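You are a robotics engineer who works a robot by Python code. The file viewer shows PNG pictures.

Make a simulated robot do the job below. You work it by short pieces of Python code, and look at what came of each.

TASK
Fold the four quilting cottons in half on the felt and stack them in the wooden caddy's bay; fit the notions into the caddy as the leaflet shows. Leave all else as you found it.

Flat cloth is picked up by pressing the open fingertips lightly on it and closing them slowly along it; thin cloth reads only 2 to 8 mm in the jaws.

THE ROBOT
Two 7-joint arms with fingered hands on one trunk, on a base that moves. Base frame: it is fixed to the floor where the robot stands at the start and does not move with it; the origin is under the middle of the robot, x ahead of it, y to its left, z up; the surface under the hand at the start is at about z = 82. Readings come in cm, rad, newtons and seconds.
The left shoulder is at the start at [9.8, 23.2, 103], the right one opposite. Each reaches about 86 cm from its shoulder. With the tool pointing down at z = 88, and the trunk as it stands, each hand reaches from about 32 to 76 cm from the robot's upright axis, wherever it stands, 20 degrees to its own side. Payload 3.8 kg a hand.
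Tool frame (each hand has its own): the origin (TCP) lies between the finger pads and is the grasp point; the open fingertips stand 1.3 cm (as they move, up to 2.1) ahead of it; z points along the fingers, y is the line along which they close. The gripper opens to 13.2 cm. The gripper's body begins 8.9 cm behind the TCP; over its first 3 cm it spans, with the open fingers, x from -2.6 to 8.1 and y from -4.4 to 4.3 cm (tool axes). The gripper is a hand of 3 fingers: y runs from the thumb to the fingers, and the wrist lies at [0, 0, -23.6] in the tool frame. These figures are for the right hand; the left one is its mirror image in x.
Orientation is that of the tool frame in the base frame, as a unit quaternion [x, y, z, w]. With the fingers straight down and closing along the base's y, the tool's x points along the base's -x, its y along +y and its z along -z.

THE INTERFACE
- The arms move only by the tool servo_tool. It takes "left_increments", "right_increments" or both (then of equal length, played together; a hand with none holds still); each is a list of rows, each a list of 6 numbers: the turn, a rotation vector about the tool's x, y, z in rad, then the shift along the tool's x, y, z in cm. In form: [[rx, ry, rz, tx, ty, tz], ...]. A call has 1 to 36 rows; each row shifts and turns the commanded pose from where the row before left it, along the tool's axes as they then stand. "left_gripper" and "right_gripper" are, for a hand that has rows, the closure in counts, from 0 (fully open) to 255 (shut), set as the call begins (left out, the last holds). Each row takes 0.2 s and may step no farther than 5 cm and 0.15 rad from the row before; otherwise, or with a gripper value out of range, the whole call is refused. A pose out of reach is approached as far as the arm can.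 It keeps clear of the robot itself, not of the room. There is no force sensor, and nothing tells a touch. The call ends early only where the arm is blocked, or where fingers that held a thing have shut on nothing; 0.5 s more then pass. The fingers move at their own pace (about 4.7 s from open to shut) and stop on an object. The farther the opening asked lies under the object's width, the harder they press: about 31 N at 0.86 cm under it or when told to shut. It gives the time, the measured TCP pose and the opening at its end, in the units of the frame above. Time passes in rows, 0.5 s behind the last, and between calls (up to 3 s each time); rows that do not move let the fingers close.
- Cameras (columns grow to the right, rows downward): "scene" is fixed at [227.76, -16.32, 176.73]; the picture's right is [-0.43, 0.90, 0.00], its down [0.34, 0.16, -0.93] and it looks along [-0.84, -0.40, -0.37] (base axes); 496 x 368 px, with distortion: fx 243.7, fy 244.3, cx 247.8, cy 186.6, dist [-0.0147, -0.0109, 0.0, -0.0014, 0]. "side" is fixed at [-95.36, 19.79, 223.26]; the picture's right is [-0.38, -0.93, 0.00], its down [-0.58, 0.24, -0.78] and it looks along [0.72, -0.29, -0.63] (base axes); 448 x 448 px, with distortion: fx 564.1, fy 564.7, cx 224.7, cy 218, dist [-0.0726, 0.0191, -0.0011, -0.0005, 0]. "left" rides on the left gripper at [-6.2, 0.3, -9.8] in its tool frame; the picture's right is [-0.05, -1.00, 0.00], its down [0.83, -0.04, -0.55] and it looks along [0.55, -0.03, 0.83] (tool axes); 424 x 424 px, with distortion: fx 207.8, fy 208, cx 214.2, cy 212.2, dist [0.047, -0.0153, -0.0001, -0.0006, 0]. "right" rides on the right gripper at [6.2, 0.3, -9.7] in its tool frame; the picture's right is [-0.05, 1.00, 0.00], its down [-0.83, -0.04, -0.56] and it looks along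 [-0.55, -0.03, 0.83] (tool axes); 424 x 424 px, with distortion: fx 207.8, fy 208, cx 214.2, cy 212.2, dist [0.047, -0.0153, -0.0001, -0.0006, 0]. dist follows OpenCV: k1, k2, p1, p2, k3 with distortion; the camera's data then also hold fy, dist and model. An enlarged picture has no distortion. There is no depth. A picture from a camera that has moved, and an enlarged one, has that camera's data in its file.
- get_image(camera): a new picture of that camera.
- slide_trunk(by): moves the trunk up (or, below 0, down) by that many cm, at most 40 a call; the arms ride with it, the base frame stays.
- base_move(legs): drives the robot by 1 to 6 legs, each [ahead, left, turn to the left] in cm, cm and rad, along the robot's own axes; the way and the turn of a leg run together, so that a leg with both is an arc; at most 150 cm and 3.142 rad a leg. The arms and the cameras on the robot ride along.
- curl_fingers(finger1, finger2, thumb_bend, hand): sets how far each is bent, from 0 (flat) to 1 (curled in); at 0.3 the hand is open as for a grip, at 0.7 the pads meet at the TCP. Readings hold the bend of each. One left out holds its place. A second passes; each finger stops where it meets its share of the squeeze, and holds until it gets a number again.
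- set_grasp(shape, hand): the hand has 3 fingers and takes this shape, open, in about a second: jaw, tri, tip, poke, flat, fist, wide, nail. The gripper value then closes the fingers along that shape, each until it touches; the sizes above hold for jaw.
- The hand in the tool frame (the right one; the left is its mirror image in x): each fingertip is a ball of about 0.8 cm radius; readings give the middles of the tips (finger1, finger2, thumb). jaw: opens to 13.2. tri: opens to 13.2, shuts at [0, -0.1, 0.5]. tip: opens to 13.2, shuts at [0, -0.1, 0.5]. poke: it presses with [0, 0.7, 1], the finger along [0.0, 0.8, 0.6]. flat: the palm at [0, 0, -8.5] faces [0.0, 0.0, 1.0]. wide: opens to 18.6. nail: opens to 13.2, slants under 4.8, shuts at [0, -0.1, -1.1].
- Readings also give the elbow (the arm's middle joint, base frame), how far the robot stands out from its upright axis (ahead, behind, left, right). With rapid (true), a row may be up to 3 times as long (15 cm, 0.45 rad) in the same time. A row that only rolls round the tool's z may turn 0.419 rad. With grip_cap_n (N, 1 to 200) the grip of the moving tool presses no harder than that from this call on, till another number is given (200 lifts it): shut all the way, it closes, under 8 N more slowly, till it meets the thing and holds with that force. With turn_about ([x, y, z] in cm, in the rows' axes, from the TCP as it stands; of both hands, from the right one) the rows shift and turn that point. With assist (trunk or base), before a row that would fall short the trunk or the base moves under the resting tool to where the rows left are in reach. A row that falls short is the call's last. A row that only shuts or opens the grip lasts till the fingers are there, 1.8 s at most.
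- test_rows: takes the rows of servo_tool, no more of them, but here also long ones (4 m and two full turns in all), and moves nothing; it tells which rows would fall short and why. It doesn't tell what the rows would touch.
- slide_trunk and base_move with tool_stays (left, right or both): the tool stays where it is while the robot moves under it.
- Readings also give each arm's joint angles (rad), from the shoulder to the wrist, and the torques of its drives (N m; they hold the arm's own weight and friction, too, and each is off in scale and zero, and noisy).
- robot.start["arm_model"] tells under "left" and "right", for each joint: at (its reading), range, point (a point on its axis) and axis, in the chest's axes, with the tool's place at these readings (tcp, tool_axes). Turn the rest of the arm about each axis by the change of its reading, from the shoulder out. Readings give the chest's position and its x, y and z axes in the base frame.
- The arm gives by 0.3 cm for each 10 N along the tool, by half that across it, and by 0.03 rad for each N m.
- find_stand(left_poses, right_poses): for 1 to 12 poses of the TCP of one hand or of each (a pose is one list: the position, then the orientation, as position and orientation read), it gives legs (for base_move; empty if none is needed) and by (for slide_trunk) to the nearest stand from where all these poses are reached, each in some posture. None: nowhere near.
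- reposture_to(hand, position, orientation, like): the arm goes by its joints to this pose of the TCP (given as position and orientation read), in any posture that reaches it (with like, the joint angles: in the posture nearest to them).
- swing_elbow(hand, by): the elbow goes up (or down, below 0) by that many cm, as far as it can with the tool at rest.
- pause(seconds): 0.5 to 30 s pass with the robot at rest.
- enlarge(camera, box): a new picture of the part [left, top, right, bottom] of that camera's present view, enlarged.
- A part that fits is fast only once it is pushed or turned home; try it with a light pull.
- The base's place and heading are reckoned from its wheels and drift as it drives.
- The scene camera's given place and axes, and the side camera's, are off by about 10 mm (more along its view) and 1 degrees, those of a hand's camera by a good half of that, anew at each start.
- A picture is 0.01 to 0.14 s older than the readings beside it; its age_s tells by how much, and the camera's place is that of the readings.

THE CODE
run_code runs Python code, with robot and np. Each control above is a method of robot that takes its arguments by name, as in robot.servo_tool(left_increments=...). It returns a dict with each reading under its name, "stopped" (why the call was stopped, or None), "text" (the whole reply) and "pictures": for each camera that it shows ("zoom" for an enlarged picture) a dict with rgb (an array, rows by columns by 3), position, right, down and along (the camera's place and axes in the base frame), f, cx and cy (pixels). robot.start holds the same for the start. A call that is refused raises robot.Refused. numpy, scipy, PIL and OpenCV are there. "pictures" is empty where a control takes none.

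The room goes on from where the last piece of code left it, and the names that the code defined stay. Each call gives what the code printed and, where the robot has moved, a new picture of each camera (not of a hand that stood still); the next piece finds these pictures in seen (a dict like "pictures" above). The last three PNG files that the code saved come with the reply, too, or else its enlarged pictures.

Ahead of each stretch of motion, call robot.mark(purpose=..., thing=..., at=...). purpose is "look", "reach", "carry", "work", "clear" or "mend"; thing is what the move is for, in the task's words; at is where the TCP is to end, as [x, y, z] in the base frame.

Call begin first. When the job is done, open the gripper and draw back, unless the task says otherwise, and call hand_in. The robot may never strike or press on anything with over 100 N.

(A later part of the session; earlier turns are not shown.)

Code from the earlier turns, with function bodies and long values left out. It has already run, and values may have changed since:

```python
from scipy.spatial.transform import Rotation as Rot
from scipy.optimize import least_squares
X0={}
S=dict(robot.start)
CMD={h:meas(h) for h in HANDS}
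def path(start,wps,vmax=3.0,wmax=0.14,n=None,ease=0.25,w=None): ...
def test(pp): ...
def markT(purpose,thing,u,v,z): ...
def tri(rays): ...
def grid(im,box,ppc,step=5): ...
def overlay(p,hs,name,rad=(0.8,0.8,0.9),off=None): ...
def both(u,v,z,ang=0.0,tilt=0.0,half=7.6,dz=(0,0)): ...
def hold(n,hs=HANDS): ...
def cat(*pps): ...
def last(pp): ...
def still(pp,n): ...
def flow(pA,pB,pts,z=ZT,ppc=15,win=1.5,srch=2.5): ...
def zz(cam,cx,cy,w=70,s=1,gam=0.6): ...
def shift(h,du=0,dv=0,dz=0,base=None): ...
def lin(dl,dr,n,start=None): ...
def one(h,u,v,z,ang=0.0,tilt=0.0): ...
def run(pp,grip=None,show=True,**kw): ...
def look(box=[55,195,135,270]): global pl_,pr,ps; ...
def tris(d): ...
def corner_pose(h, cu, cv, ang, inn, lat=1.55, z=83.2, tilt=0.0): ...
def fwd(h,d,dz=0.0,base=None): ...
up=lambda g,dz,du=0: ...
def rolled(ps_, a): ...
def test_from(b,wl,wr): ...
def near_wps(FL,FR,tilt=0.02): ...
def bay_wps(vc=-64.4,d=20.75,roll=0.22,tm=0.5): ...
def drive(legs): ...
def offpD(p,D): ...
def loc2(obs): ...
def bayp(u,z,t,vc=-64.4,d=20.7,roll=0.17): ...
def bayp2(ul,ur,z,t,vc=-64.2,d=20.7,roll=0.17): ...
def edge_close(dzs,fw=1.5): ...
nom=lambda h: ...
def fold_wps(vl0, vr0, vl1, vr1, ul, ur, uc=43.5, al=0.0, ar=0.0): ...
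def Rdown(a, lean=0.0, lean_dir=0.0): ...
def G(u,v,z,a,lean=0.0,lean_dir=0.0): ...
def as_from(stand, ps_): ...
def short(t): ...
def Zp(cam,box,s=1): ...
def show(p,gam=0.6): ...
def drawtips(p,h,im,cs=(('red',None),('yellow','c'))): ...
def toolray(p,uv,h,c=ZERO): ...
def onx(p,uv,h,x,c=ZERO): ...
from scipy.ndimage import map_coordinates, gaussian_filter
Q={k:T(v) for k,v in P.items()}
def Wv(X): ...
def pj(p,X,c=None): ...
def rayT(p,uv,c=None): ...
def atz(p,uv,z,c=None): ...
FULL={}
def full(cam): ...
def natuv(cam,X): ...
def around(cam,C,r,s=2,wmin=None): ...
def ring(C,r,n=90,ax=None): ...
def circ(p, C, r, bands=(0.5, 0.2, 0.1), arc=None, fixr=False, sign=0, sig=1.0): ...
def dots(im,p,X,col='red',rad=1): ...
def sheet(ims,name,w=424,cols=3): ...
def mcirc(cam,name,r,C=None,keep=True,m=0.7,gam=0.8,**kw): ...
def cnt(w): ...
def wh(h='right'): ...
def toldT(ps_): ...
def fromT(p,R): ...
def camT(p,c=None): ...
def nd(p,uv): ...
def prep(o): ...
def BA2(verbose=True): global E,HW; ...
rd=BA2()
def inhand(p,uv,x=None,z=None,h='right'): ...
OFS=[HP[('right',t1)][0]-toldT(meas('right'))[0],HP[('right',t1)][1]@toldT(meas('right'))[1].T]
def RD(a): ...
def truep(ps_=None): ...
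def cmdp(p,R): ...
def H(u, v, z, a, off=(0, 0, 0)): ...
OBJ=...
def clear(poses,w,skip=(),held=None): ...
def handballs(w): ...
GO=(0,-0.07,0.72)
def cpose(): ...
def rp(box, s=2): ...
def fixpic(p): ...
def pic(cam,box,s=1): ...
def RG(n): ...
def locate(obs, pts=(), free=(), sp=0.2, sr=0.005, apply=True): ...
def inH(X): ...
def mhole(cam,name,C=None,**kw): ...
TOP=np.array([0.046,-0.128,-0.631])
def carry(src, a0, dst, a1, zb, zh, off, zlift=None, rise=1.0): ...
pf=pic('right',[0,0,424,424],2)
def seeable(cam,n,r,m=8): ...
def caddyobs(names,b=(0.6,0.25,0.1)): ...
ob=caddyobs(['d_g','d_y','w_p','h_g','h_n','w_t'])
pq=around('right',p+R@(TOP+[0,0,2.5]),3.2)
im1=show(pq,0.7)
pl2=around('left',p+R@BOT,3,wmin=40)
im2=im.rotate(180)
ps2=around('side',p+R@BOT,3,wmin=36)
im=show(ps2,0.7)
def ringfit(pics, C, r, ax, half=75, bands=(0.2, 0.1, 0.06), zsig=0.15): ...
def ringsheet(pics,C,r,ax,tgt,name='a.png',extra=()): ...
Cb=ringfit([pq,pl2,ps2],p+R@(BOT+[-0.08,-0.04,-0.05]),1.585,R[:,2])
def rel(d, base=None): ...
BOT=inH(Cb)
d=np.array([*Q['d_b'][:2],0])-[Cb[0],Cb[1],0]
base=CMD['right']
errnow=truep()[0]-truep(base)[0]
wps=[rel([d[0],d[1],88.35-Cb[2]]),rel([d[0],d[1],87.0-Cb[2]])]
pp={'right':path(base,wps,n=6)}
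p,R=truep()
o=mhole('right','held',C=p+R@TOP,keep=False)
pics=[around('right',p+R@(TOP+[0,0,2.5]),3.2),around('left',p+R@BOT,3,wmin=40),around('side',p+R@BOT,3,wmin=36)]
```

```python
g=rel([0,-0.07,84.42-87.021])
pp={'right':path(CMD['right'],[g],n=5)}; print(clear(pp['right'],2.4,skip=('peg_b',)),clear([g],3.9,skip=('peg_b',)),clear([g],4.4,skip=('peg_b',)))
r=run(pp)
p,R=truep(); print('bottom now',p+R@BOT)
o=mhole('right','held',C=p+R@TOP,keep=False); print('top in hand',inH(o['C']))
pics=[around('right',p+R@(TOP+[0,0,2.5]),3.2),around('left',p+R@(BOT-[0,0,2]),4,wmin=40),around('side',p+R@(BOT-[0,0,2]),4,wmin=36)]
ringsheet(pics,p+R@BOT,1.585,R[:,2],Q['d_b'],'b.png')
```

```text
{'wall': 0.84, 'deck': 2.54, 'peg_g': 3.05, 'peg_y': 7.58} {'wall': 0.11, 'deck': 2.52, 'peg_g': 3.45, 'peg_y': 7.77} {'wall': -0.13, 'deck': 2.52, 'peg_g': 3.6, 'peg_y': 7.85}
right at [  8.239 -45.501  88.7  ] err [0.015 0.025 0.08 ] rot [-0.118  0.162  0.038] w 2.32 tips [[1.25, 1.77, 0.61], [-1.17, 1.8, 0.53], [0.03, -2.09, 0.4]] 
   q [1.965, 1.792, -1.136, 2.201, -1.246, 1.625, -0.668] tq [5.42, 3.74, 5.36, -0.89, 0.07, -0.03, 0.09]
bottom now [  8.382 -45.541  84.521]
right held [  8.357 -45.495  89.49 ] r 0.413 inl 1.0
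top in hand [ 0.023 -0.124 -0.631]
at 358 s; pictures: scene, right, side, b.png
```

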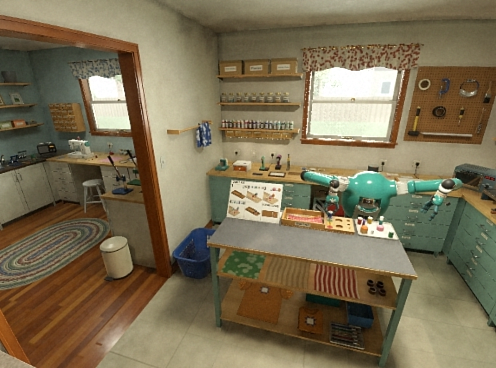

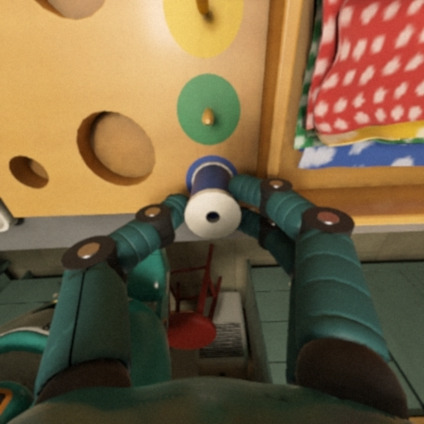

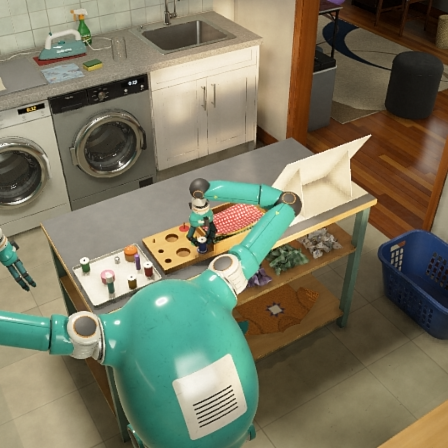

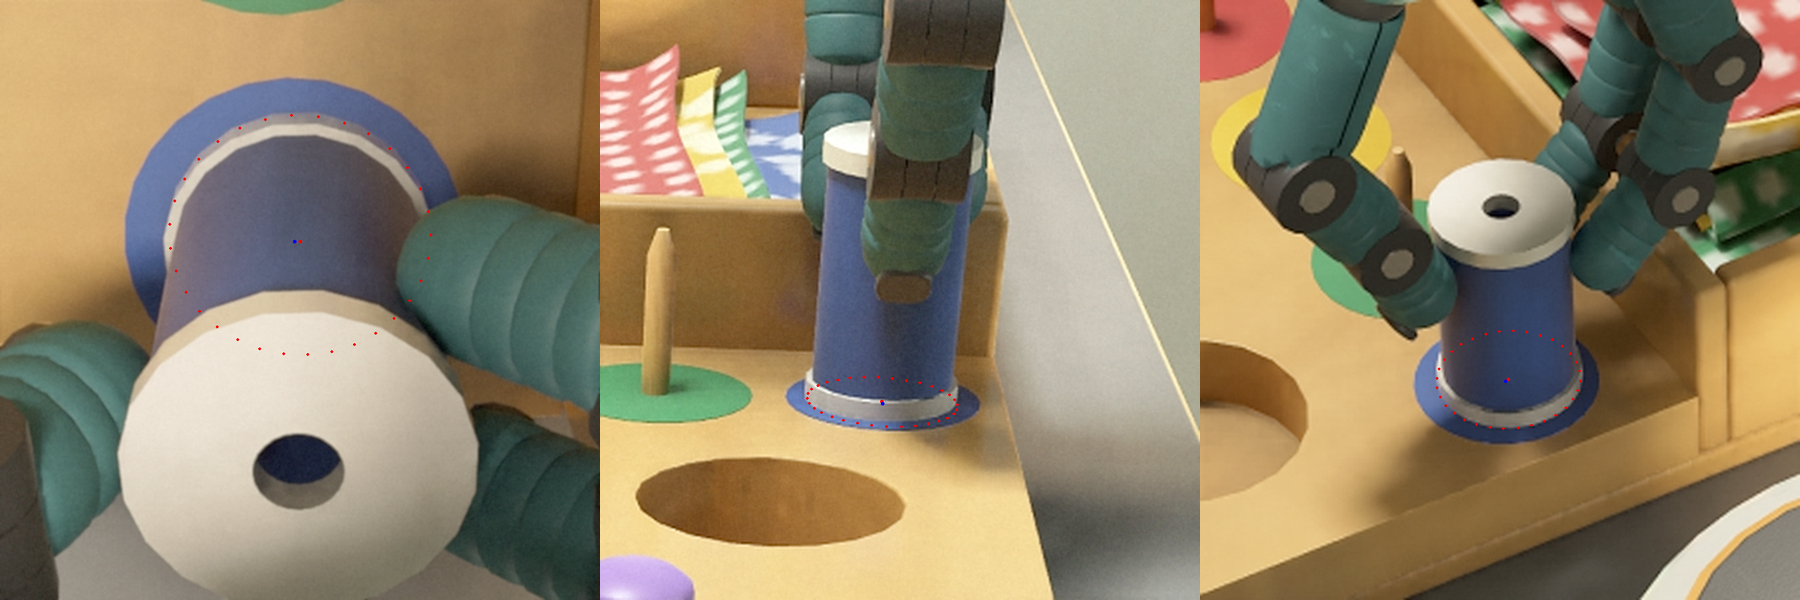

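```python
def release(w,dz,thing,dv=0.0,du=0.0):
    g=rel([du,dv,dz]); X=truep(g)[0]; markT('clear',thing,*X)
    return run({'right':[CMD['right']]+path(CMD['right'],[g],n=max(3,int(dz/1.2)+2))},grip=cnt(w))
r=release(3.7,3.2,'blue spool')
Q['on_b']=np.array([*Q['d_b'][:2],89.5])
def seat(name,cams=('right','left','side')):
    os_=[mhole(c,name,keep=False) for c in cams]; os_=[o for o in os_ if o['inl']>0.7]
    if len(os_)>1:
        X,e=tri([rayT(o['p'],o['uv']) for o in os_]); print('top',X,e)
    return os_
ob=caddyobs(['d_g','d_y','w_p','h_g','h_n','w_t'],b=(0.3,0.1)); locate(ob)
os_=seat('on_b')
C=np.array([*Q['d_b'][:2],84.53])
pics=[around('right',C,2.6),around('left',C,2.5,wmin=30),around('side',C,2.5,wmin=30)]
Cb=ringfit(pics,C,1.585,[0,0,1.],bands=(0.12,0.06)); ringsheet(pics,Cb,1.585,[0,0,1.],Q['d_b'],'b.png'); sheet([o['im'] for o in os_],'a.png')
```

```text
right at [  8.17  -45.489  91.83 ] err [-0.055  0.025  0.01 ] rot [-0.118  0.162  0.153] w 3.55 tips [[1.19, 2.63, 0.66], [-1.13, 2.64, 0.41], [-0.05, -2.77, 0.42]] 
   q [2.012, 1.782, -1.084, 2.161, -1.19, 1.71, -0.668] tq [7.31, 2.3, 6.09, -1.58, 0.09, 0.13, 0.13]
right d_g [ 13.153 -45.564  84.503] r 2.055 inl 1.0
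right w_p [ 10.955 -38.913  84.497] r 2.626 inl 0.99
right h_g [  9.77  -32.091  84.495] r 1.275 inl 1.0
off [ 0.129 -0.115  0.16 ] [-0.413 -0.76  -0.163] sd [0.038 0.028 0.051] [('d_g', 0.006), ('w_p', 0.017), ('h_g', 0.007)] {}
right on_b [  8.35  -45.503  89.5  ] r 0.412 inl 1.0
HOLE NOT FOUND
left on_b [  8.395 -45.503  89.5  ] r 0.393 inl 0.16
side on_b [  8.419 -45.544  89.5  ] r 0.389 inl 0.94
top [  8.371 -45.51   89.548] [0.01, 0.01]
ring [  8.386 -45.509  84.57 ] moved [ 0.005 -0.035  0.04 ] inl 0.95
at 360 s; pictures: scene, right, side, b.png, a.png
```

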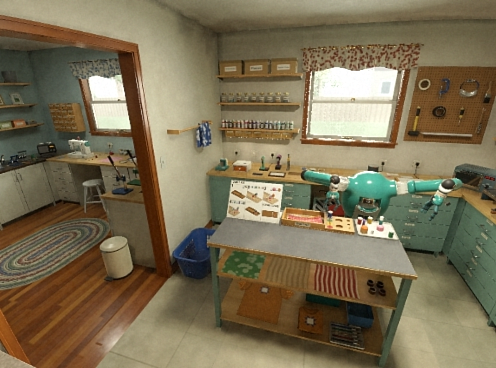

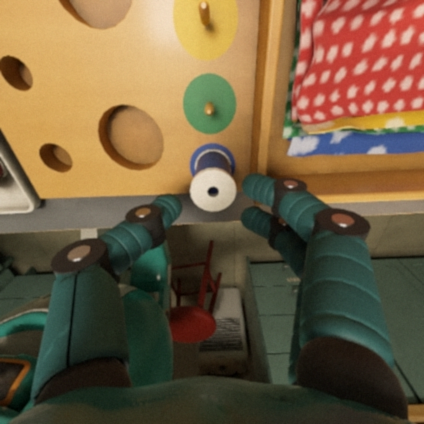

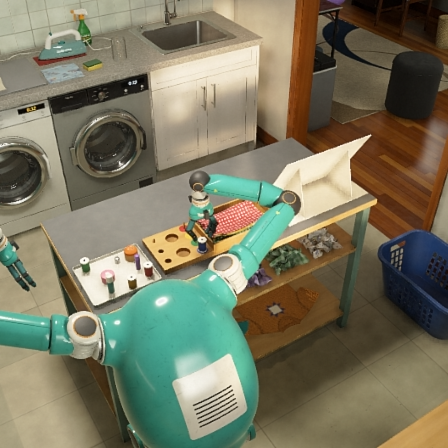

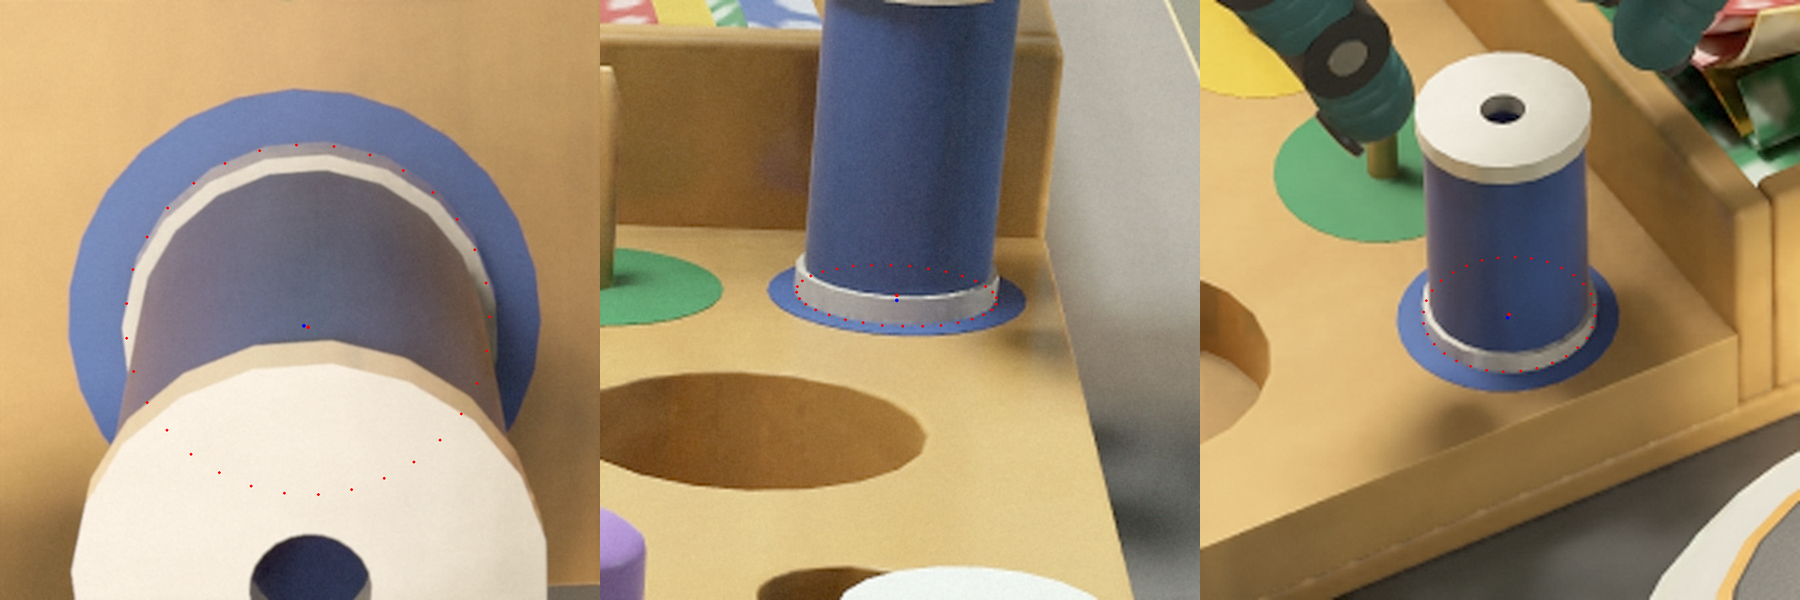

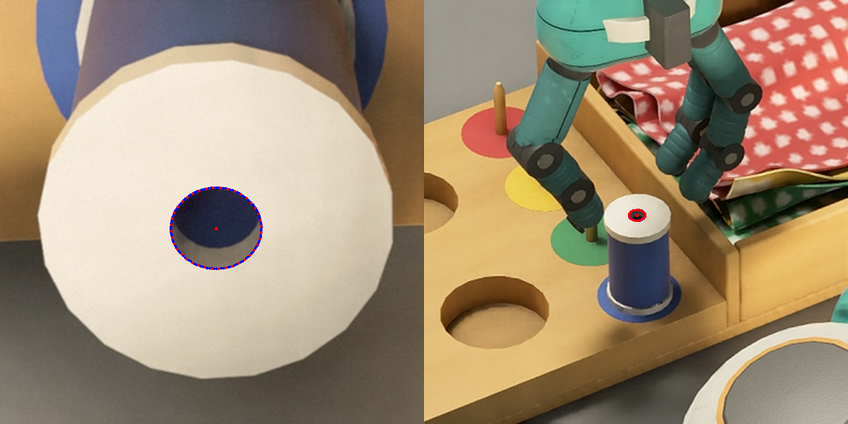

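```python
def rv(*d): return Rot.from_rotvec(np.radians(d)).as_matrix()
OF={'cad':[OFS[0].copy(),OFS[1].copy()],'tray':[np.array([0.079,0.088,0.082]),rv(0.457,-0.126,-0.053)],'tray212':[np.array([-0.174,0.216,0.116]),rv(0.597,0.12,0.03)]}
def useof(k): OFS[0],OFS[1]=OF[k][0].copy(),OF[k][1].copy(); FULL.clear()
def saveof(k): OF[k]=[OFS[0].copy(),OFS[1].copy()]
OBJ['on_b']=[8.38,-45.5,1.6,89.55]; del OBJ['peg_b']
o=mhole('left','sp_g',keep=False); assert np.linalg.norm(o['C']-Q['sp_g'])<0.3
def goto(dst,z,a,w,zb,thing,a0=None,go=True,vmax=4.0):
    p,R=truep(CMD['right']); X=p+R@np.array(GO); a0=np.degrees(np.arctan2(R[1,1],R[0,1])); a0=a+(a0-a+180)%360-180
    dst=np.array(dst[:2],float); d=dst-X[:2]; L=np.linalg.norm(d); k1=min(4/L,0.3); k2=1-min(4/L,0.3)
    wps=[H(*(X[:2]+k1*d),max(X[2]+0.6,(X[2]+zb)/2+0.3),a0+(a-a0)*0.1,GO),H(*(X[:2]+0.5*d),zb,(a0+a)/2,GO),H(*(X[:2]+k2*d),max(z+1.2,(z+zb)/2+0.3),a0+(a-a0)*0.95,GO),H(*dst,z,a,GO)]
    pp={'right':path(CMD['right'],wps,vmax=vmax,ease=0.22)}; c=clear(pp['right'],w); t=short(test(pp)); print(len(pp['right']),c,t)
    if go:
        assert min(c.values())>0.25 and 'every row' in t
        markT('reach',thing,*dst,z); return run(pp,grip=cnt(w))
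useof('tray')
r=goto(Q['sp_g'],89.4,270,4.8,92.5,'green spool')
o=mhole('right','sp_g',keep=False); o2=mhole('left','sp_g',keep=False); ob=[o]
if seeable('right','tape',0.7):
    o3=mcirc('right','tape',0.69,m=2.4,bands=(0.4,0.1),keep=False)
    if o3['inl']>0.7: ob.append(o3)
locate(ob); sheet([x['im'] for x in ob+[o2]],'a.png')
```

```text
left sp_g [22.781 -5.623 87.313] r 0.405 inl 1.0
15 {'on_b': 1.23, 'sp_g': 1.86, 'needle': 2.74, 'wall': 3.17} every row is in reach
right at [22.734 -5.69  89.99 ] err [ 0.041  0.064 -0.048] rot [0.005 0.03  0.071] w 4.81 tips [[1.22, 3.21, 0.5], [-1.23, 3.29, 0.48], [0.0, -3.24, 0.39]] 
   q [2.335, 0.428, -1.316, 1.075, -1.391, 1.698, -0.403] tq [16.74, 5.32, 5.81, -0.26, -0.05, -0.09, 0.11]
right sp_g [22.667 -5.466 87.313] r 0.415 inl 1.0
HOLE NOT FOUND
left sp_g [22.788 -5.625 87.313] r 0.407 inl 0.72
right tape [ 13.971 -10.447  85.528] r 0.708 inl 0.98
off [ 0.085 -0.028 -0.078] [ 0.474 -0.211  0.014] sd [0.045 0.021 0.093] [('sp_g', 0.003), ('tape', 0.009)] {}
at 363 s; pictures: scene, right, side, a.png
```

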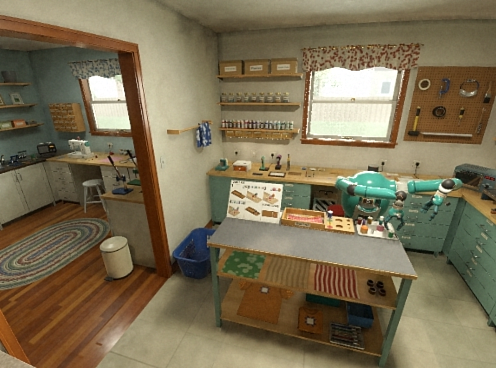

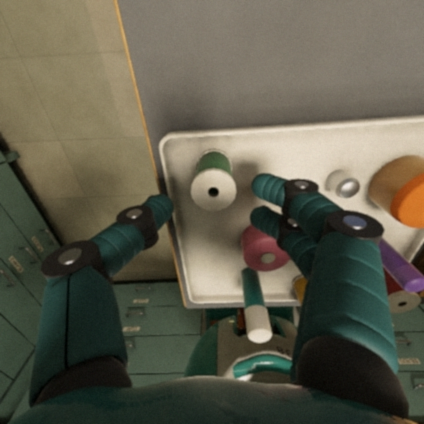

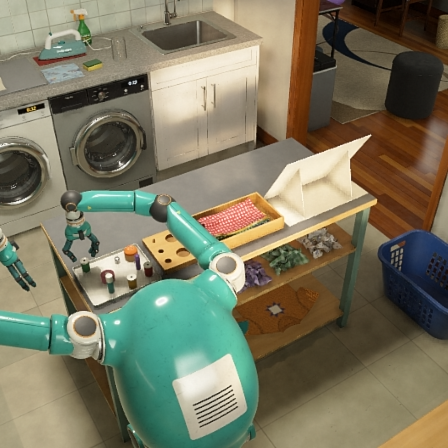

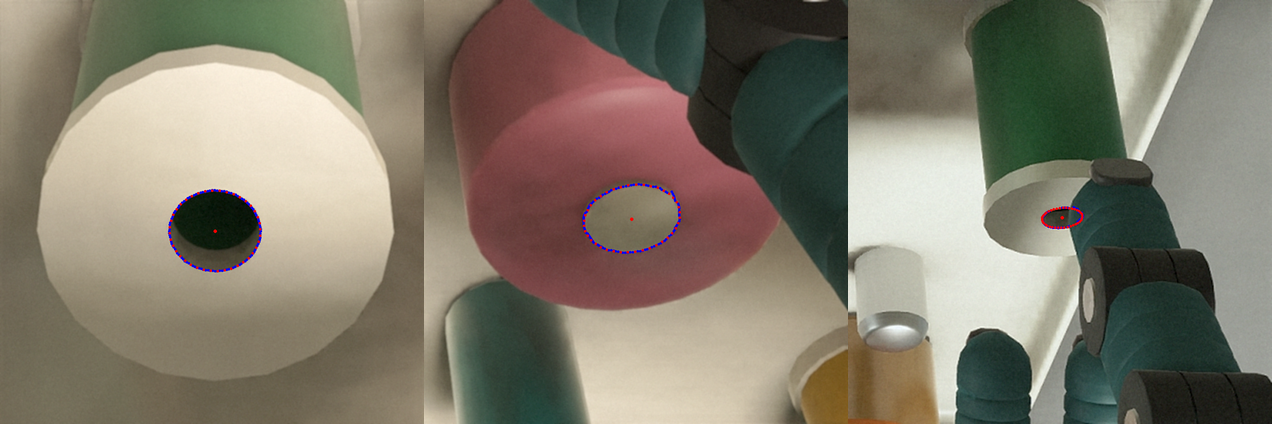

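```python
GO=(0.03,-0.11,0.72)
def descend(C,z,a,w,off=None,skip=()):
    off=GO if off is None else off; z0=(truep()[0]+truep()[1]@np.array(off))[2]
    pp={'right':path(CMD['right'],[H(C[0],C[1],z0-1.0,a,off),H(C[0],C[1],z,a,off)],vmax=1.3)}; c=clear(pp['right'],w,skip=skip); print(c); assert min(c.values())>0.2
    return run(pp)
def grab_spool(n,a,thing):
    global TOP,BOT
    markT('reach',thing,*Q[n][:2],86.8); descend(Q[n],86.1,a,4.8)
    o=mhole('right',n,keep=False); X=inH(o['C']); print('in hand',X); assert o['inl']>0.8 and abs(X[0]-GO[0])<0.17 and abs(X[1]-GO[1])<0.2
    run(hold(1,['right']),grip=255,grip_cap_n=8); assert 2.0<S['right_grip_width']<2.7
    o=mhole('right',n,keep=False); TOP=inH(o['C']); BOT=inH([*X0(n),82.35]); print('held',TOP,BOT); del OBJ[n]
X0=lambda n:Q[n][:2]
def carry_to(src,a0,dst,a1,zb,zh,zlift,thing,held,w,key='cad',skip=()):
    w0=carry(src,a0,dst,a1,zb,zh,BOT,zlift=zlift)[:2]; c0=clear(path(CMD['right'],w0),w,skip=('tray',)+tuple(skip),held=held)
    useof(key); wps=w0+carry(src,a0,dst,a1,zb,zh,BOT,zlift=zlift)[2:]
    pp={'right':path(CMD['right'],wps,vmax=3.8,ease=0.22)}; c=clear(pp['right'][3:],w,skip=('tray',)+tuple(skip),held=held); t=short(test(pp)); print(len(pp['right']),c0,c,t)
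    assert min(c.values())>0.3 and min(c0.values())>0.3 and 'every row' in t
    markT('carry',thing,*dst,zh+BOT[2]); return run(pp)
def aim_spool(n,names,cams=('right','left','side')):
    global TOP,BOT,Cb,ax
    ob=caddyobs(names); p,R=locate(ob,sp=0.25,sr=0.008)
    o=mhole('right','held',C=p+R@TOP,keep=False); print('top in hand',inH(o['C']),'was',TOP)
    pics=[around('right',p+R@(TOP+[0,0,2.5]),3.2),around('left',p+R@BOT,3,wmin=40),around('side',p+R@BOT,3,wmin=36)]
    Cb=ringfit([q for q in pics if q['cam'] in cams],p+R@BOT,1.585,R[:,2]); BOT=inH(Cb); ax=(o['C']-Cb)/np.linalg.norm(o['C']-Cb); print('BOT',BOT,'axis',ax,'miss',Cb[:2]-Q[n][:2])
    ringsheet(pics,Cb,1.585,R[:,2],[*Q[n][:2],87.75]); sheet([x['im'] for x in ob+[o]],'b.png')
grab_spool('sp_g',270,'green spool'); saveof('trayfar')
carry_to(X0('sp_g'),270,X0('d_g'),270,90.6,88.7,87.5,'green spool',(1.6,BOT[2]),2.4)
aim_spool('d_g',['d_y','d_r','w_p','w_t','h_g','h_n'])
```

```text
{'sp_g': 0.87, 'tray': 2.77, 'tape': 4.48, 'thim': 6.06}
right at [22.596 -5.605 86.86 ] err [-0.06   0.055 -0.038] rot [ 0.037 -0.051  0.139] w 4.81 tips [[1.22, 3.21, 0.5], [-1.23, 3.29, 0.48], [0.0, -3.24, 0.39]] 
   q [2.286, 0.429, -1.333, 1.117, -1.419, 1.651, -0.38] tq [15.98, 4.98, 5.67, -0.66, -0.11, -0.05, 0.07]
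right sp_g [22.772 -5.597 87.313] r 0.408 inl 1.0
in hand [ 0.091 -0.036 -0.531]
right at [22.634 -5.621 86.87 ] err [-0.02   0.045 -0.028] rot [ 0.037 -0.051  0.139] w 2.22 tips [[1.17, 1.96, 0.48], [-1.17, 1.93, 0.48], [-0.04, -2.0, 0.35]] 
   q [2.286, 0.429, -1.333, 1.117, -1.419, 1.651, -0.38] tq [16.49, 4.58, 5.88, -0.28, 0.04, -0.02, 0.08]
right sp_g [22.774 -5.681 87.313] r 0.409 inl 1.0
held [ 0.055  0.032 -0.521] [ 0.038 -0.06   4.442]
17 {'tape': 5.17, 'thim': 7.7, 'pinc': 9.33, 'glue': 10.71} {'peg_g': 1.28, 'on_b': 1.64, 'wall': 2.21, 'peg_y': 3.16} every row is in reach
right at [ 13.056 -45.536  92.98 ] err [ 0.045 -0.029 -0.002] rot [-0.107 -0.115 -0.039] w 2.19 tips [[1.17, 1.96, 0.48], [-1.22, 2.02, 0.51], [-0.04, -2.0, 0.35]] 
   q [2.068, 1.662, -1.141, 1.957, -1.223, 1.758, -0.744] tq [9.02, 2.45, 6.44, -1.42, 0.08, 0.08, 0.15]
right d_y [ 18.037 -45.598  84.503] r 2.061 inl 1.0
right w_p [ 11.02  -38.879  84.497] r 2.615 inl 0.77
right w_t [ 20.445 -39.016  84.497] r 2.54 inl 0.97
right h_g [  9.819 -32.07   84.495] r 1.274 inl 1.0
right h_n [ 15.827 -32.146  84.498] r 1.028 inl 1.0
off [ 0.092 -0.139  0.102] [-0.252 -0.658 -0.215] sd [0.038 0.032 0.05 ] [('d_y', 0.014), ('w_p', 0.017), ('w_t', 0.028), ('h_g', 0.007), ('h_n', 0.007)] {}
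right held [ 13.203 -45.691  93.603] r 0.408 inl 1.0
top in hand [ 0.055  0.016 -0.521] was [ 0.055  0.032 -0.521]
ring [ 13.253 -45.605  88.59 ] moved [ 0.068  0.007 -0.05 ] inl 0.99
BOT [ 0.106 -0.067  4.492] axis [-0.01  -0.017  1.   ] miss [ 0.07  -0.051]
at 370 s; pictures: scene, right, side, a.png, b.png
```

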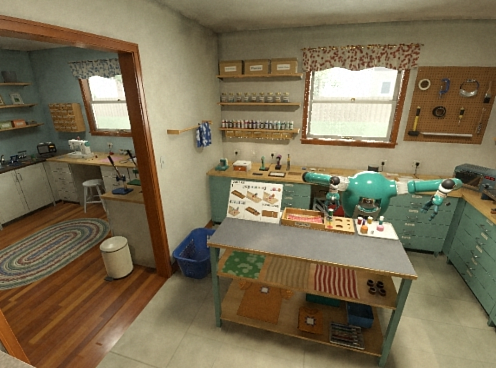

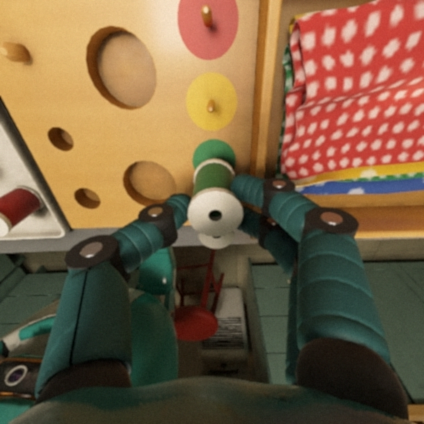

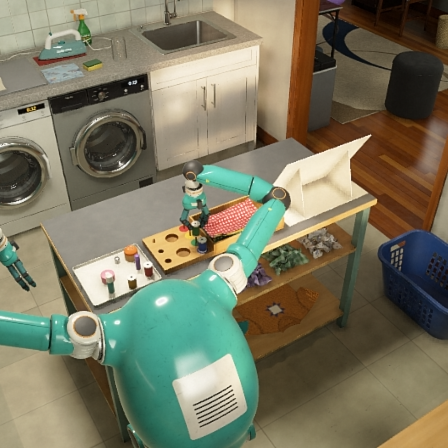

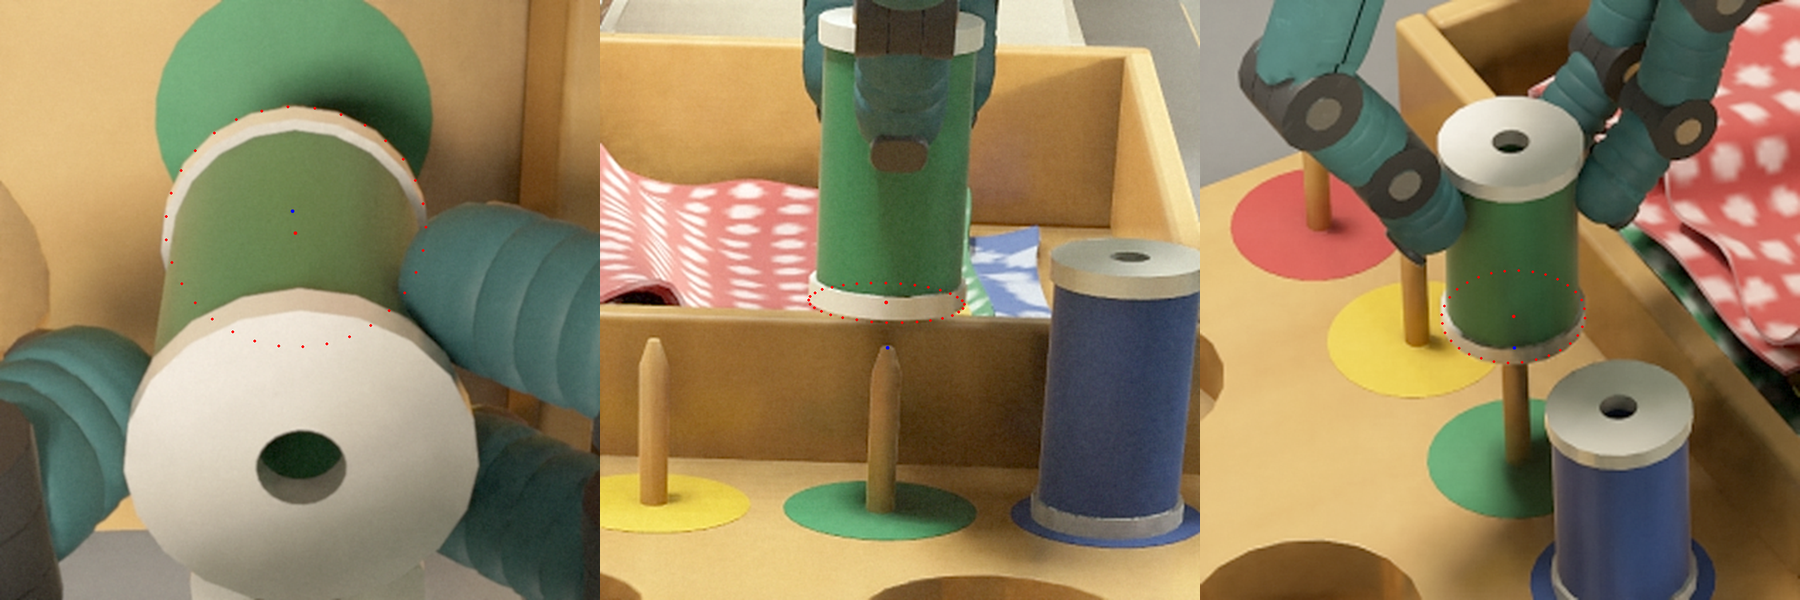

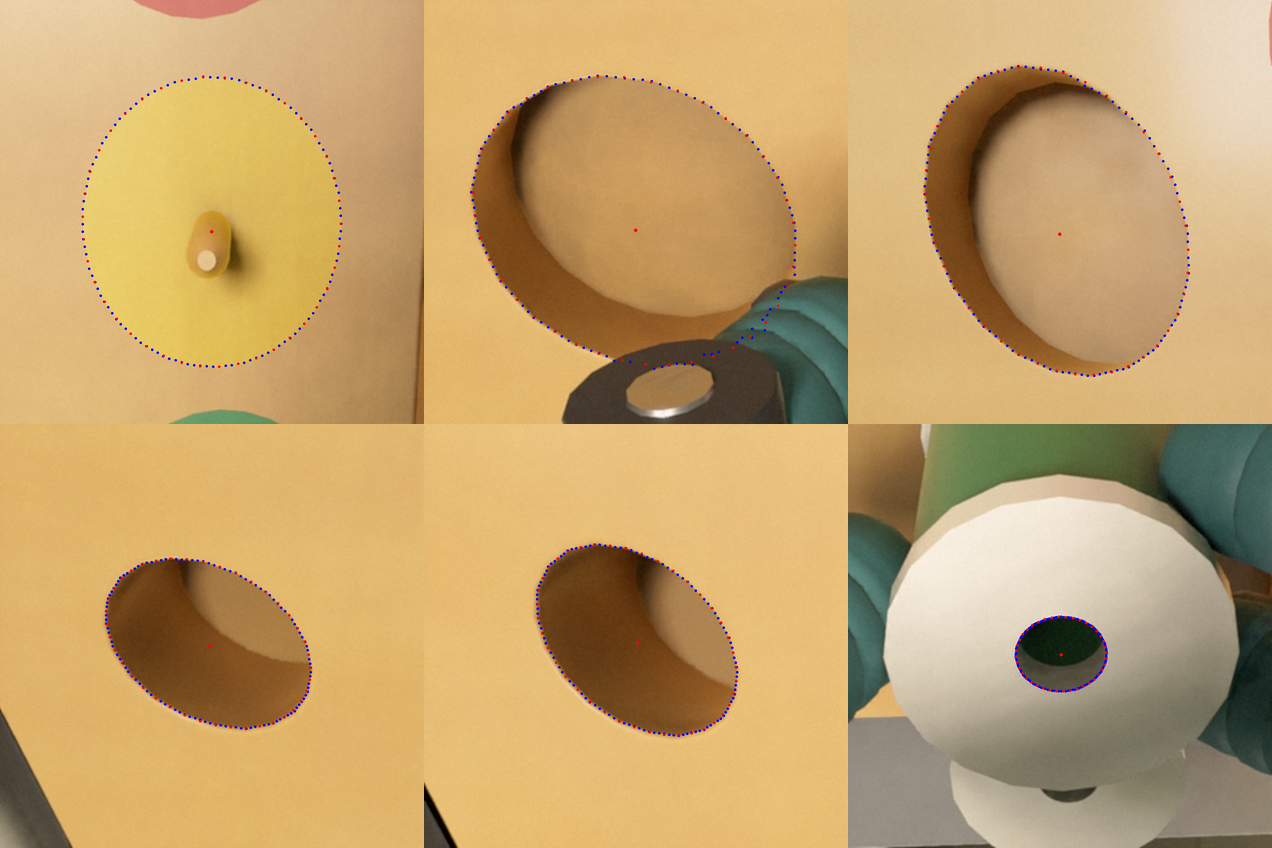

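```python
def insert(C,Cb,ztop,zend,thing,n=9):
    # Cb: measured foot; ztop: height where it starts to engage
    d=np.array(C[:2])-Cb[:2]; e=truep()[0]-truep(CMD['right'])[0]; d=d+0.5*e[:2]
    wps=[rel([*d,max(ztop+0.35,Cb[2]-0.5)-Cb[2]+e[2]]),rel([*d,zend-Cb[2]+e[2]])]
    w=[0.8+2*np.linalg.norm(d),max(1.0,(ztop-zend)*0.8)]
    pp={'right':path(CMD['right'],wps,n=n,w=w)}; markT('work',thing,*truep(wps[-1])[0]); return run(pp)
def put_spool(c,thing):
    n='d_'+c; saveof('cad'); insert(Q[n],Cb,87.75,84.48,thing)
    p,R=truep(); o=mhole('right','held',C=p+R@TOP,keep=False); X=inH(o['C']); print('top in hand',X,'was',TOP,'foot',p+R@BOT)
    assert o['inl']>0.8 and np.linalg.norm(X-TOP)<0.2
    print(clear([CMD['right']],3.7,skip=('peg_'+c,)))
    release(3.7,3.2,thing); OBJ['on_'+c]=[*Q[n][:2],1.6,89.55]; del OBJ['peg_'+c]
    C=np.array([*Q[n][:2],84.55]); Q['on_'+c]=C+[0,0,5]
    pics=[around('right',C,2.6),around('left',C,2.5,wmin=30),around('side',C+[0,0,2],4,wmin=30)]
    Cf=ringfit(pics[:2],C,1.585,[0,0,1.],bands=(0.15,0.06)); ringsheet(pics,Cf,1.585,[0,0,1.],Q[n],'a.png'); seat('on_'+c,('right','side'))
put_spool('g','green spool')
o=mhole('side','sp_y',keep=False); o=mhole('left','sp_r',keep=False)
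useof('tray212')
for a in (180,195,210,225,240): print(a,clear([H(*X0('sp_y'),z,a,GO) for z in (86.1,87,88,89.4)],4.8))
for a in (210,225,240,255,270,285): print('red',a,clear([H(*X0('sp_r'),z,a,GO) for z in (86.1,87,88,89.4)],4.8,skip=('sp_y',)))
useof('cad')
```

```text
right at [ 13.039 -45.401  88.94 ] err [0.06  0.077 0.07 ] rot [-0.222 -0.125 -0.152] w 2.19 tips [[1.17, 1.96, 0.48], [-1.18, 1.82, 0.61], [-0.04, -2.0, 0.35]] 
   q [1.984, 1.67, -1.166, 2.011, -1.278, 1.658, -0.737] tq [8.01, 3.39, 6.09, -0.42, -0.02, 0.12, 0.17]
right held [ 13.172 -45.544  89.563] r 0.41 inl 1.0
top in hand [ 0.041  0.004 -0.521] was [ 0.055  0.032 -0.521] foot [ 13.236 -45.479  84.55 ]
{'wall': 0.31, 'on_b': 1.89, 'deck': 2.76, 'peg_y': 3.39}
right at [ 12.98 -45.39  92.12] err [-0.     0.077  0.05 ] rot [-0.221 -0.125 -0.038] w 3.58 tips [[1.21, 2.6, 0.51], [-1.24, 2.62, 0.6], [-0.06, -2.73, 0.45]] 
   q [2.033, 1.66, -1.124, 1.97, -1.236, 1.742, -0.737] tq [8.79, 2.73, 6.41, -1.47, 0.0, 0.0, 0.14]
ring [ 13.073 -45.501  84.43 ] moved [-0.11   0.053 -0.12 ] inl 0.88
right on_g [ 13.191 -45.492  89.55 ] r 0.409 inl 1.0
side on_g [ 13.164 -45.507  89.55 ] r 0.392 inl 0.94
top [ 13.18  -45.503  89.537] [0.01, 0.01]
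side sp_y [  6.344 -16.443  87.321] r 0.393 inl 0.93
left sp_r [  9.026 -24.046  87.316] r 0.401 inl 0.89
180 {'sp_y': 0.87, 'tray': 2.77, 'tape': 3.88, 'needle': 3.93}
195 {'sp_y': 0.87, 'tray': 2.77, 'tape': 3.18, 'glue': 4.12}
210 {'sp_y': 0.87, 'glue': 2.68, 'tray': 2.77, 'tape': 2.93}
225 {'sp_y': 0.87, 'glue': 1.18, 'tray': 2.77, 'tape': 2.91}
240 {'glue': 0.02, 'sp_y': 0.87, 'sp_r': 2.31, 'tray': 2.77}
red 210 {'needle': -1.09, 'sp_r': 0.87, 'deck': 2.1, 'tray': 2.77}
red 225 {'needle': 0.17, 'sp_r': 0.87, 'deck': 1.62, 'tray': 2.77}
red 240 {'sp_r': 0.87, 'needle': 1.29, 'deck': 1.35, 'tray': 2.77}
red 255 {'sp_r': 0.87, 'deck': 1.29, 'needle': 2.31, 'tray': 2.77}
red 270 {'sp_r': 0.87, 'deck': 1.45, 'tray': 2.77, 'needle': 3.25}
red 285 {'sp_r': 0.87, 'deck': 1.28, 'tray': 2.77, 'needle': 3.6}
at 374 s; pictures: scene, right, side, a.png
```

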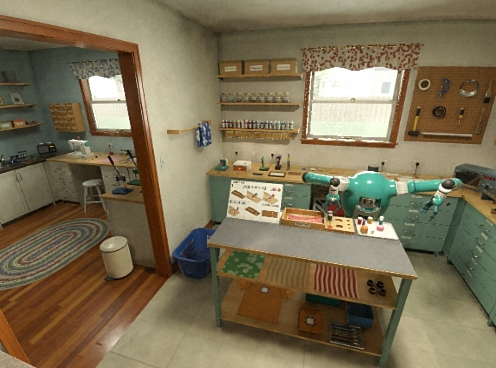

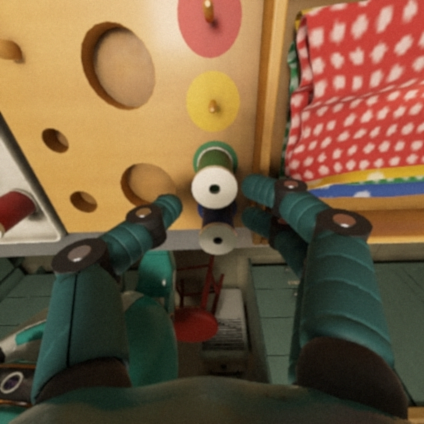

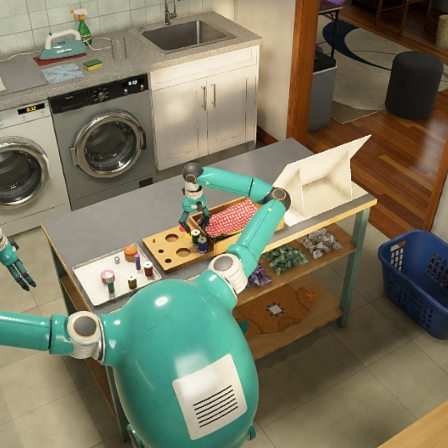

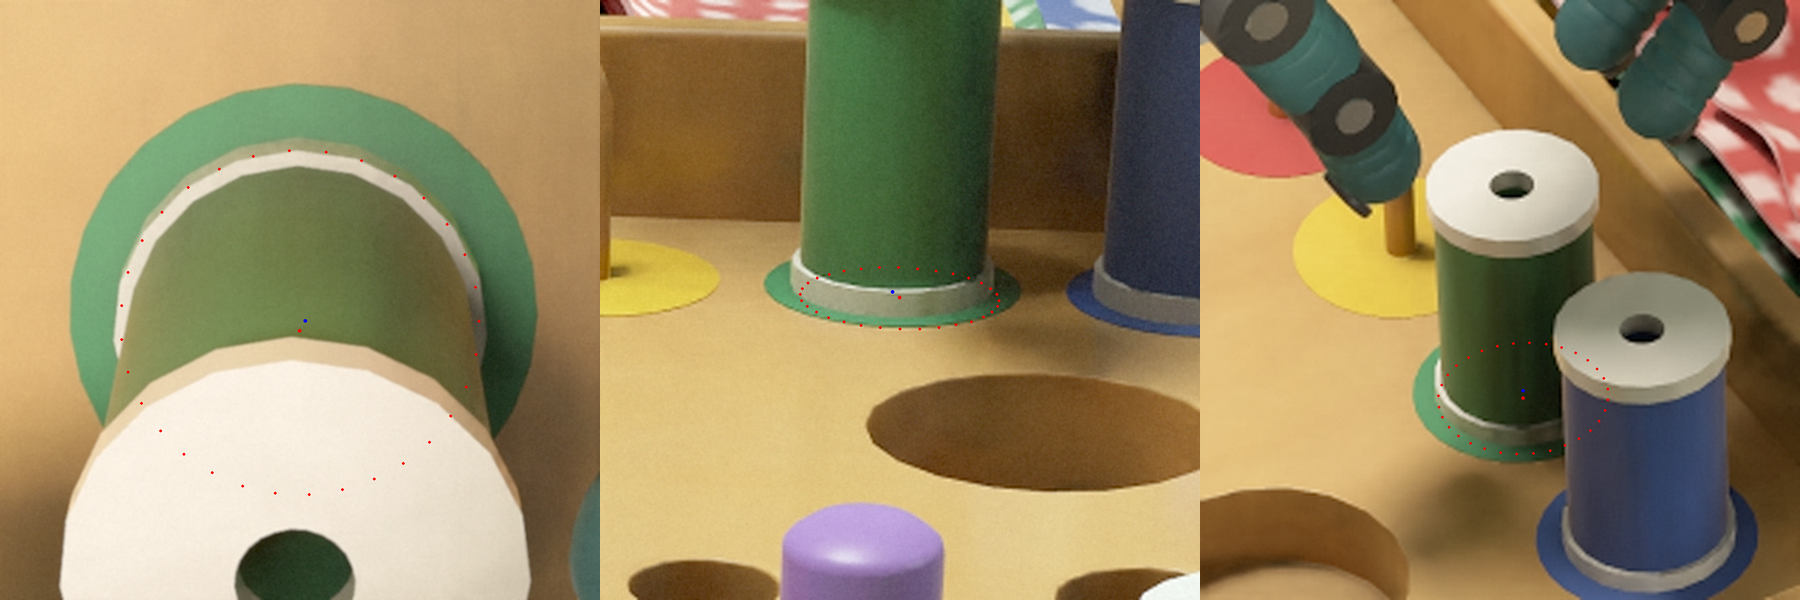

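```python
GO=(0.04,-0.05,0.72)
useof('tray212')
r=goto(Q['sp_y'],89.4,215,4.8,92.3,'yellow spool')
def tray_locate(n,others=()):
    o=mhole('right',n,keep=False); ob=[o]; assert o['inl']>0.8 and np.linalg.norm(o['C']-Q[n])<0.6
    for m in others:
        if m=='tape':
            if seeable('right','tape',0.7): ob.append(mcirc('right','tape',0.69,m=2.4,bands=(0.4,0.1),keep=False))
        elif m.startswith('sp_') or m.startswith('on_'):
            if seeable('right',m,1.0): ob.append(mhole('right',m,keep=False))
        else: ob+=caddyobs([m])
    ob=[x for x in ob if x['inl']>0.7]; locate(ob); sheet([x['im'] for x in ob],'a.png')
for c in 'bgyr': rd['on_'+c]=rd['hole']
tray_locate('sp_y',['sp_r','tape'])
o=mhole('side','sp_y',keep=False)
```

```text
11 {'on_g': 1.24, 'on_b': 1.7, 'sp_y': 1.84, 'glue': 2.65} every row is in reach
right at [  6.421 -16.579  89.93 ] err [-0.055  0.068 -0.074] rot [-0.244  0.063  0.282] w 4.75 tips [[1.21, 3.2, 0.48], [-1.14, 3.23, 0.55], [0.0, -3.32, 0.39]] 
   q [2.353, 0.901, -1.312, 2.049, -1.222, 1.576, 1.061] tq [11.82, 3.2, 6.47, -1.06, 0.0, -0.03, 0.08]
right sp_y [  6.282 -16.43   87.321] r 0.41 inl 1.0
right sp_r [  8.988 -23.887  87.316] r 0.408 inl 1.0
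right tape [ 14.092 -10.44   85.528] r 0.693 inl 1.0
off [-0.097  0.222  0.081] [ 0.464  0.192 -0.166] sd [0.018 0.019 0.032] [('sp_y', 0.009), ('sp_r', 0.006), ('tape', 0.009)] {}
side sp_y [  6.346 -16.444  87.321] r 0.392 inl 0.93
at 377 s; pictures: scene, right, side, a.png
```

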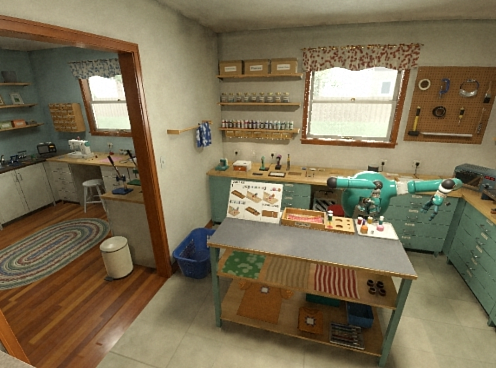

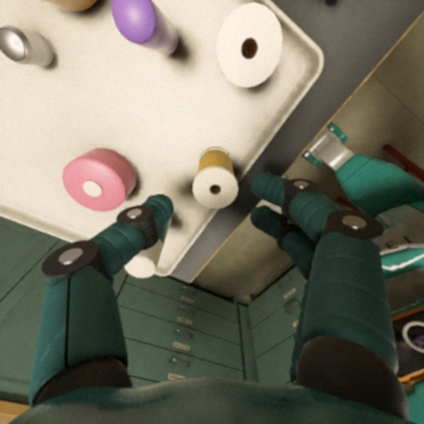

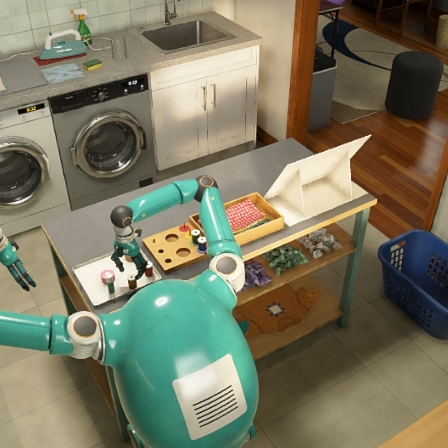

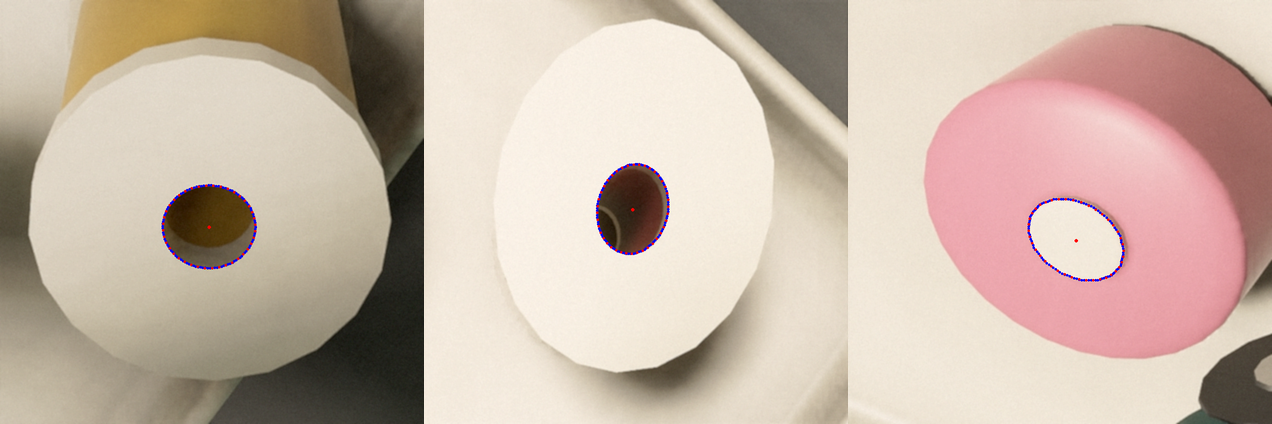

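```python
VIEWS={}
def keepviews(names,cam='right'):
    for n in names:
        u,v,r_,zt=OBJ[n]; C=np.array([u,v,(zt+82.35)/2]); uv=natuv(cam,C)[0]
        if (uv>0).all() and (uv<424).all(): VIEWS.setdefault(n,[]).append(around(cam,C,max(r_,(zt-82.35)/2)+0.9))
keepviews(['tape','thim','needle']); keepviews(['tape','thim','needle','pinc','glue'],'left'); keepviews(['tape','thim','needle','pinc','glue'],'side')
grab_spool('sp_y',215,'yellow spool'); saveof('trayy')
carry_to(X0('sp_y'),215,X0('d_y'),270,91.2,88.7,89.2,'yellow spool',(1.6,BOT[2]),2.4)
aim_spool('d_y',['d_r','w_p','w_t','h_g','h_n'])
```

```text
{'sp_y': 0.84, 'glue': 2.19, 'tray': 2.77, 'tape': 2.83}
right at [  6.424 -16.62   86.75 ] err [0.03  0.047 0.011] rot [-0.238  0.172  0.191] w 4.75 tips [[1.21, 3.2, 0.48], [-1.14, 3.23, 0.55], [0.0, -3.32, 0.39]] 
   q [2.297, 0.888, -1.346, 2.082, -1.293, 1.534, 1.08] tq [12.73, 3.4, 6.26, -0.79, -0.02, -0.01, 0.11]
right sp_y [  6.38  -16.459  87.321] r 0.41 inl 1.0
in hand [ 0.081 -0.006 -0.49 ]
right at [  6.432 -16.632  86.73 ] err [ 0.04   0.037 -0.009] rot [-0.238  0.172  0.191] w 2.3 tips [[1.27, 2.12, 0.51], [-1.15, 1.99, 0.39], [-0.01, -1.95, 0.31]] 
   q [2.297, 0.89, -1.346, 2.082, -1.293, 1.532, 1.08] tq [12.4, 2.34, 6.2, -1.07, 0.04, -0.01, 0.1]
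right sp_y [  6.366 -16.512  87.321] r 0.413 inl 1.0
held [ 0.102  0.036 -0.51 ] [ 0.034 -0.017  4.461]
14 {'glue': 2.64, 'sp_r': 3.96, 'tape': 4.5, 'needle': 4.6} {'on_g': 1.22, 'peg_y': 1.31, 'wall': 2.19, 'peg_r': 3.19} every row is in reach
right at [ 17.947 -45.492  93.11 ] err [0.077 0.023 0.051] rot [-0.215  0.221 -0.09 ] w 2.27 tips [[1.27, 2.12, 0.51], [-1.25, 2.0, 0.68], [-0.01, -1.95, 0.31]] 
   q [2.058, 1.529, -1.129, 1.756, -1.295, 1.805, -0.817] tq [10.58, 3.06, 6.4, -0.88, 0.04, 0.04, 0.12]
right d_r [ 22.796 -45.651  84.507] r 2.054 inl 1.0
right w_p [ 10.999 -38.904  84.497] r 2.612 inl 0.36
right w_t [ 20.388 -39.003  84.497] r 2.53 inl 0.99
right h_g [  9.754 -32.043  84.495] r 1.288 inl 0.68
right h_n [ 15.788 -32.132  84.498] r 1.024 inl 1.0
off [ 0.07  -0.172  0.132] [-0.328 -0.805 -0.293] sd [0.047 0.049 0.064] [('d_r', 0.009), ('w_t', 0.023), ('h_g', 0.021), ('h_n', 0.014)] {}
right held [ 18.124 -45.688  93.752] r 0.412 inl 1.0
top in hand [ 0.106  0.025 -0.51 ] was [ 0.102  0.036 -0.51 ]
ring [ 18.072 -45.634  88.659] moved [ 0.028  0.033 -0.123] inl 0.9
BOT [ 0.063 -0.051  4.583] axis [ 0.01  -0.011  1.   ] miss [ 0.078 -0.01 ]
at 383 s; pictures: scene, right, side, a.png, b.png
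```

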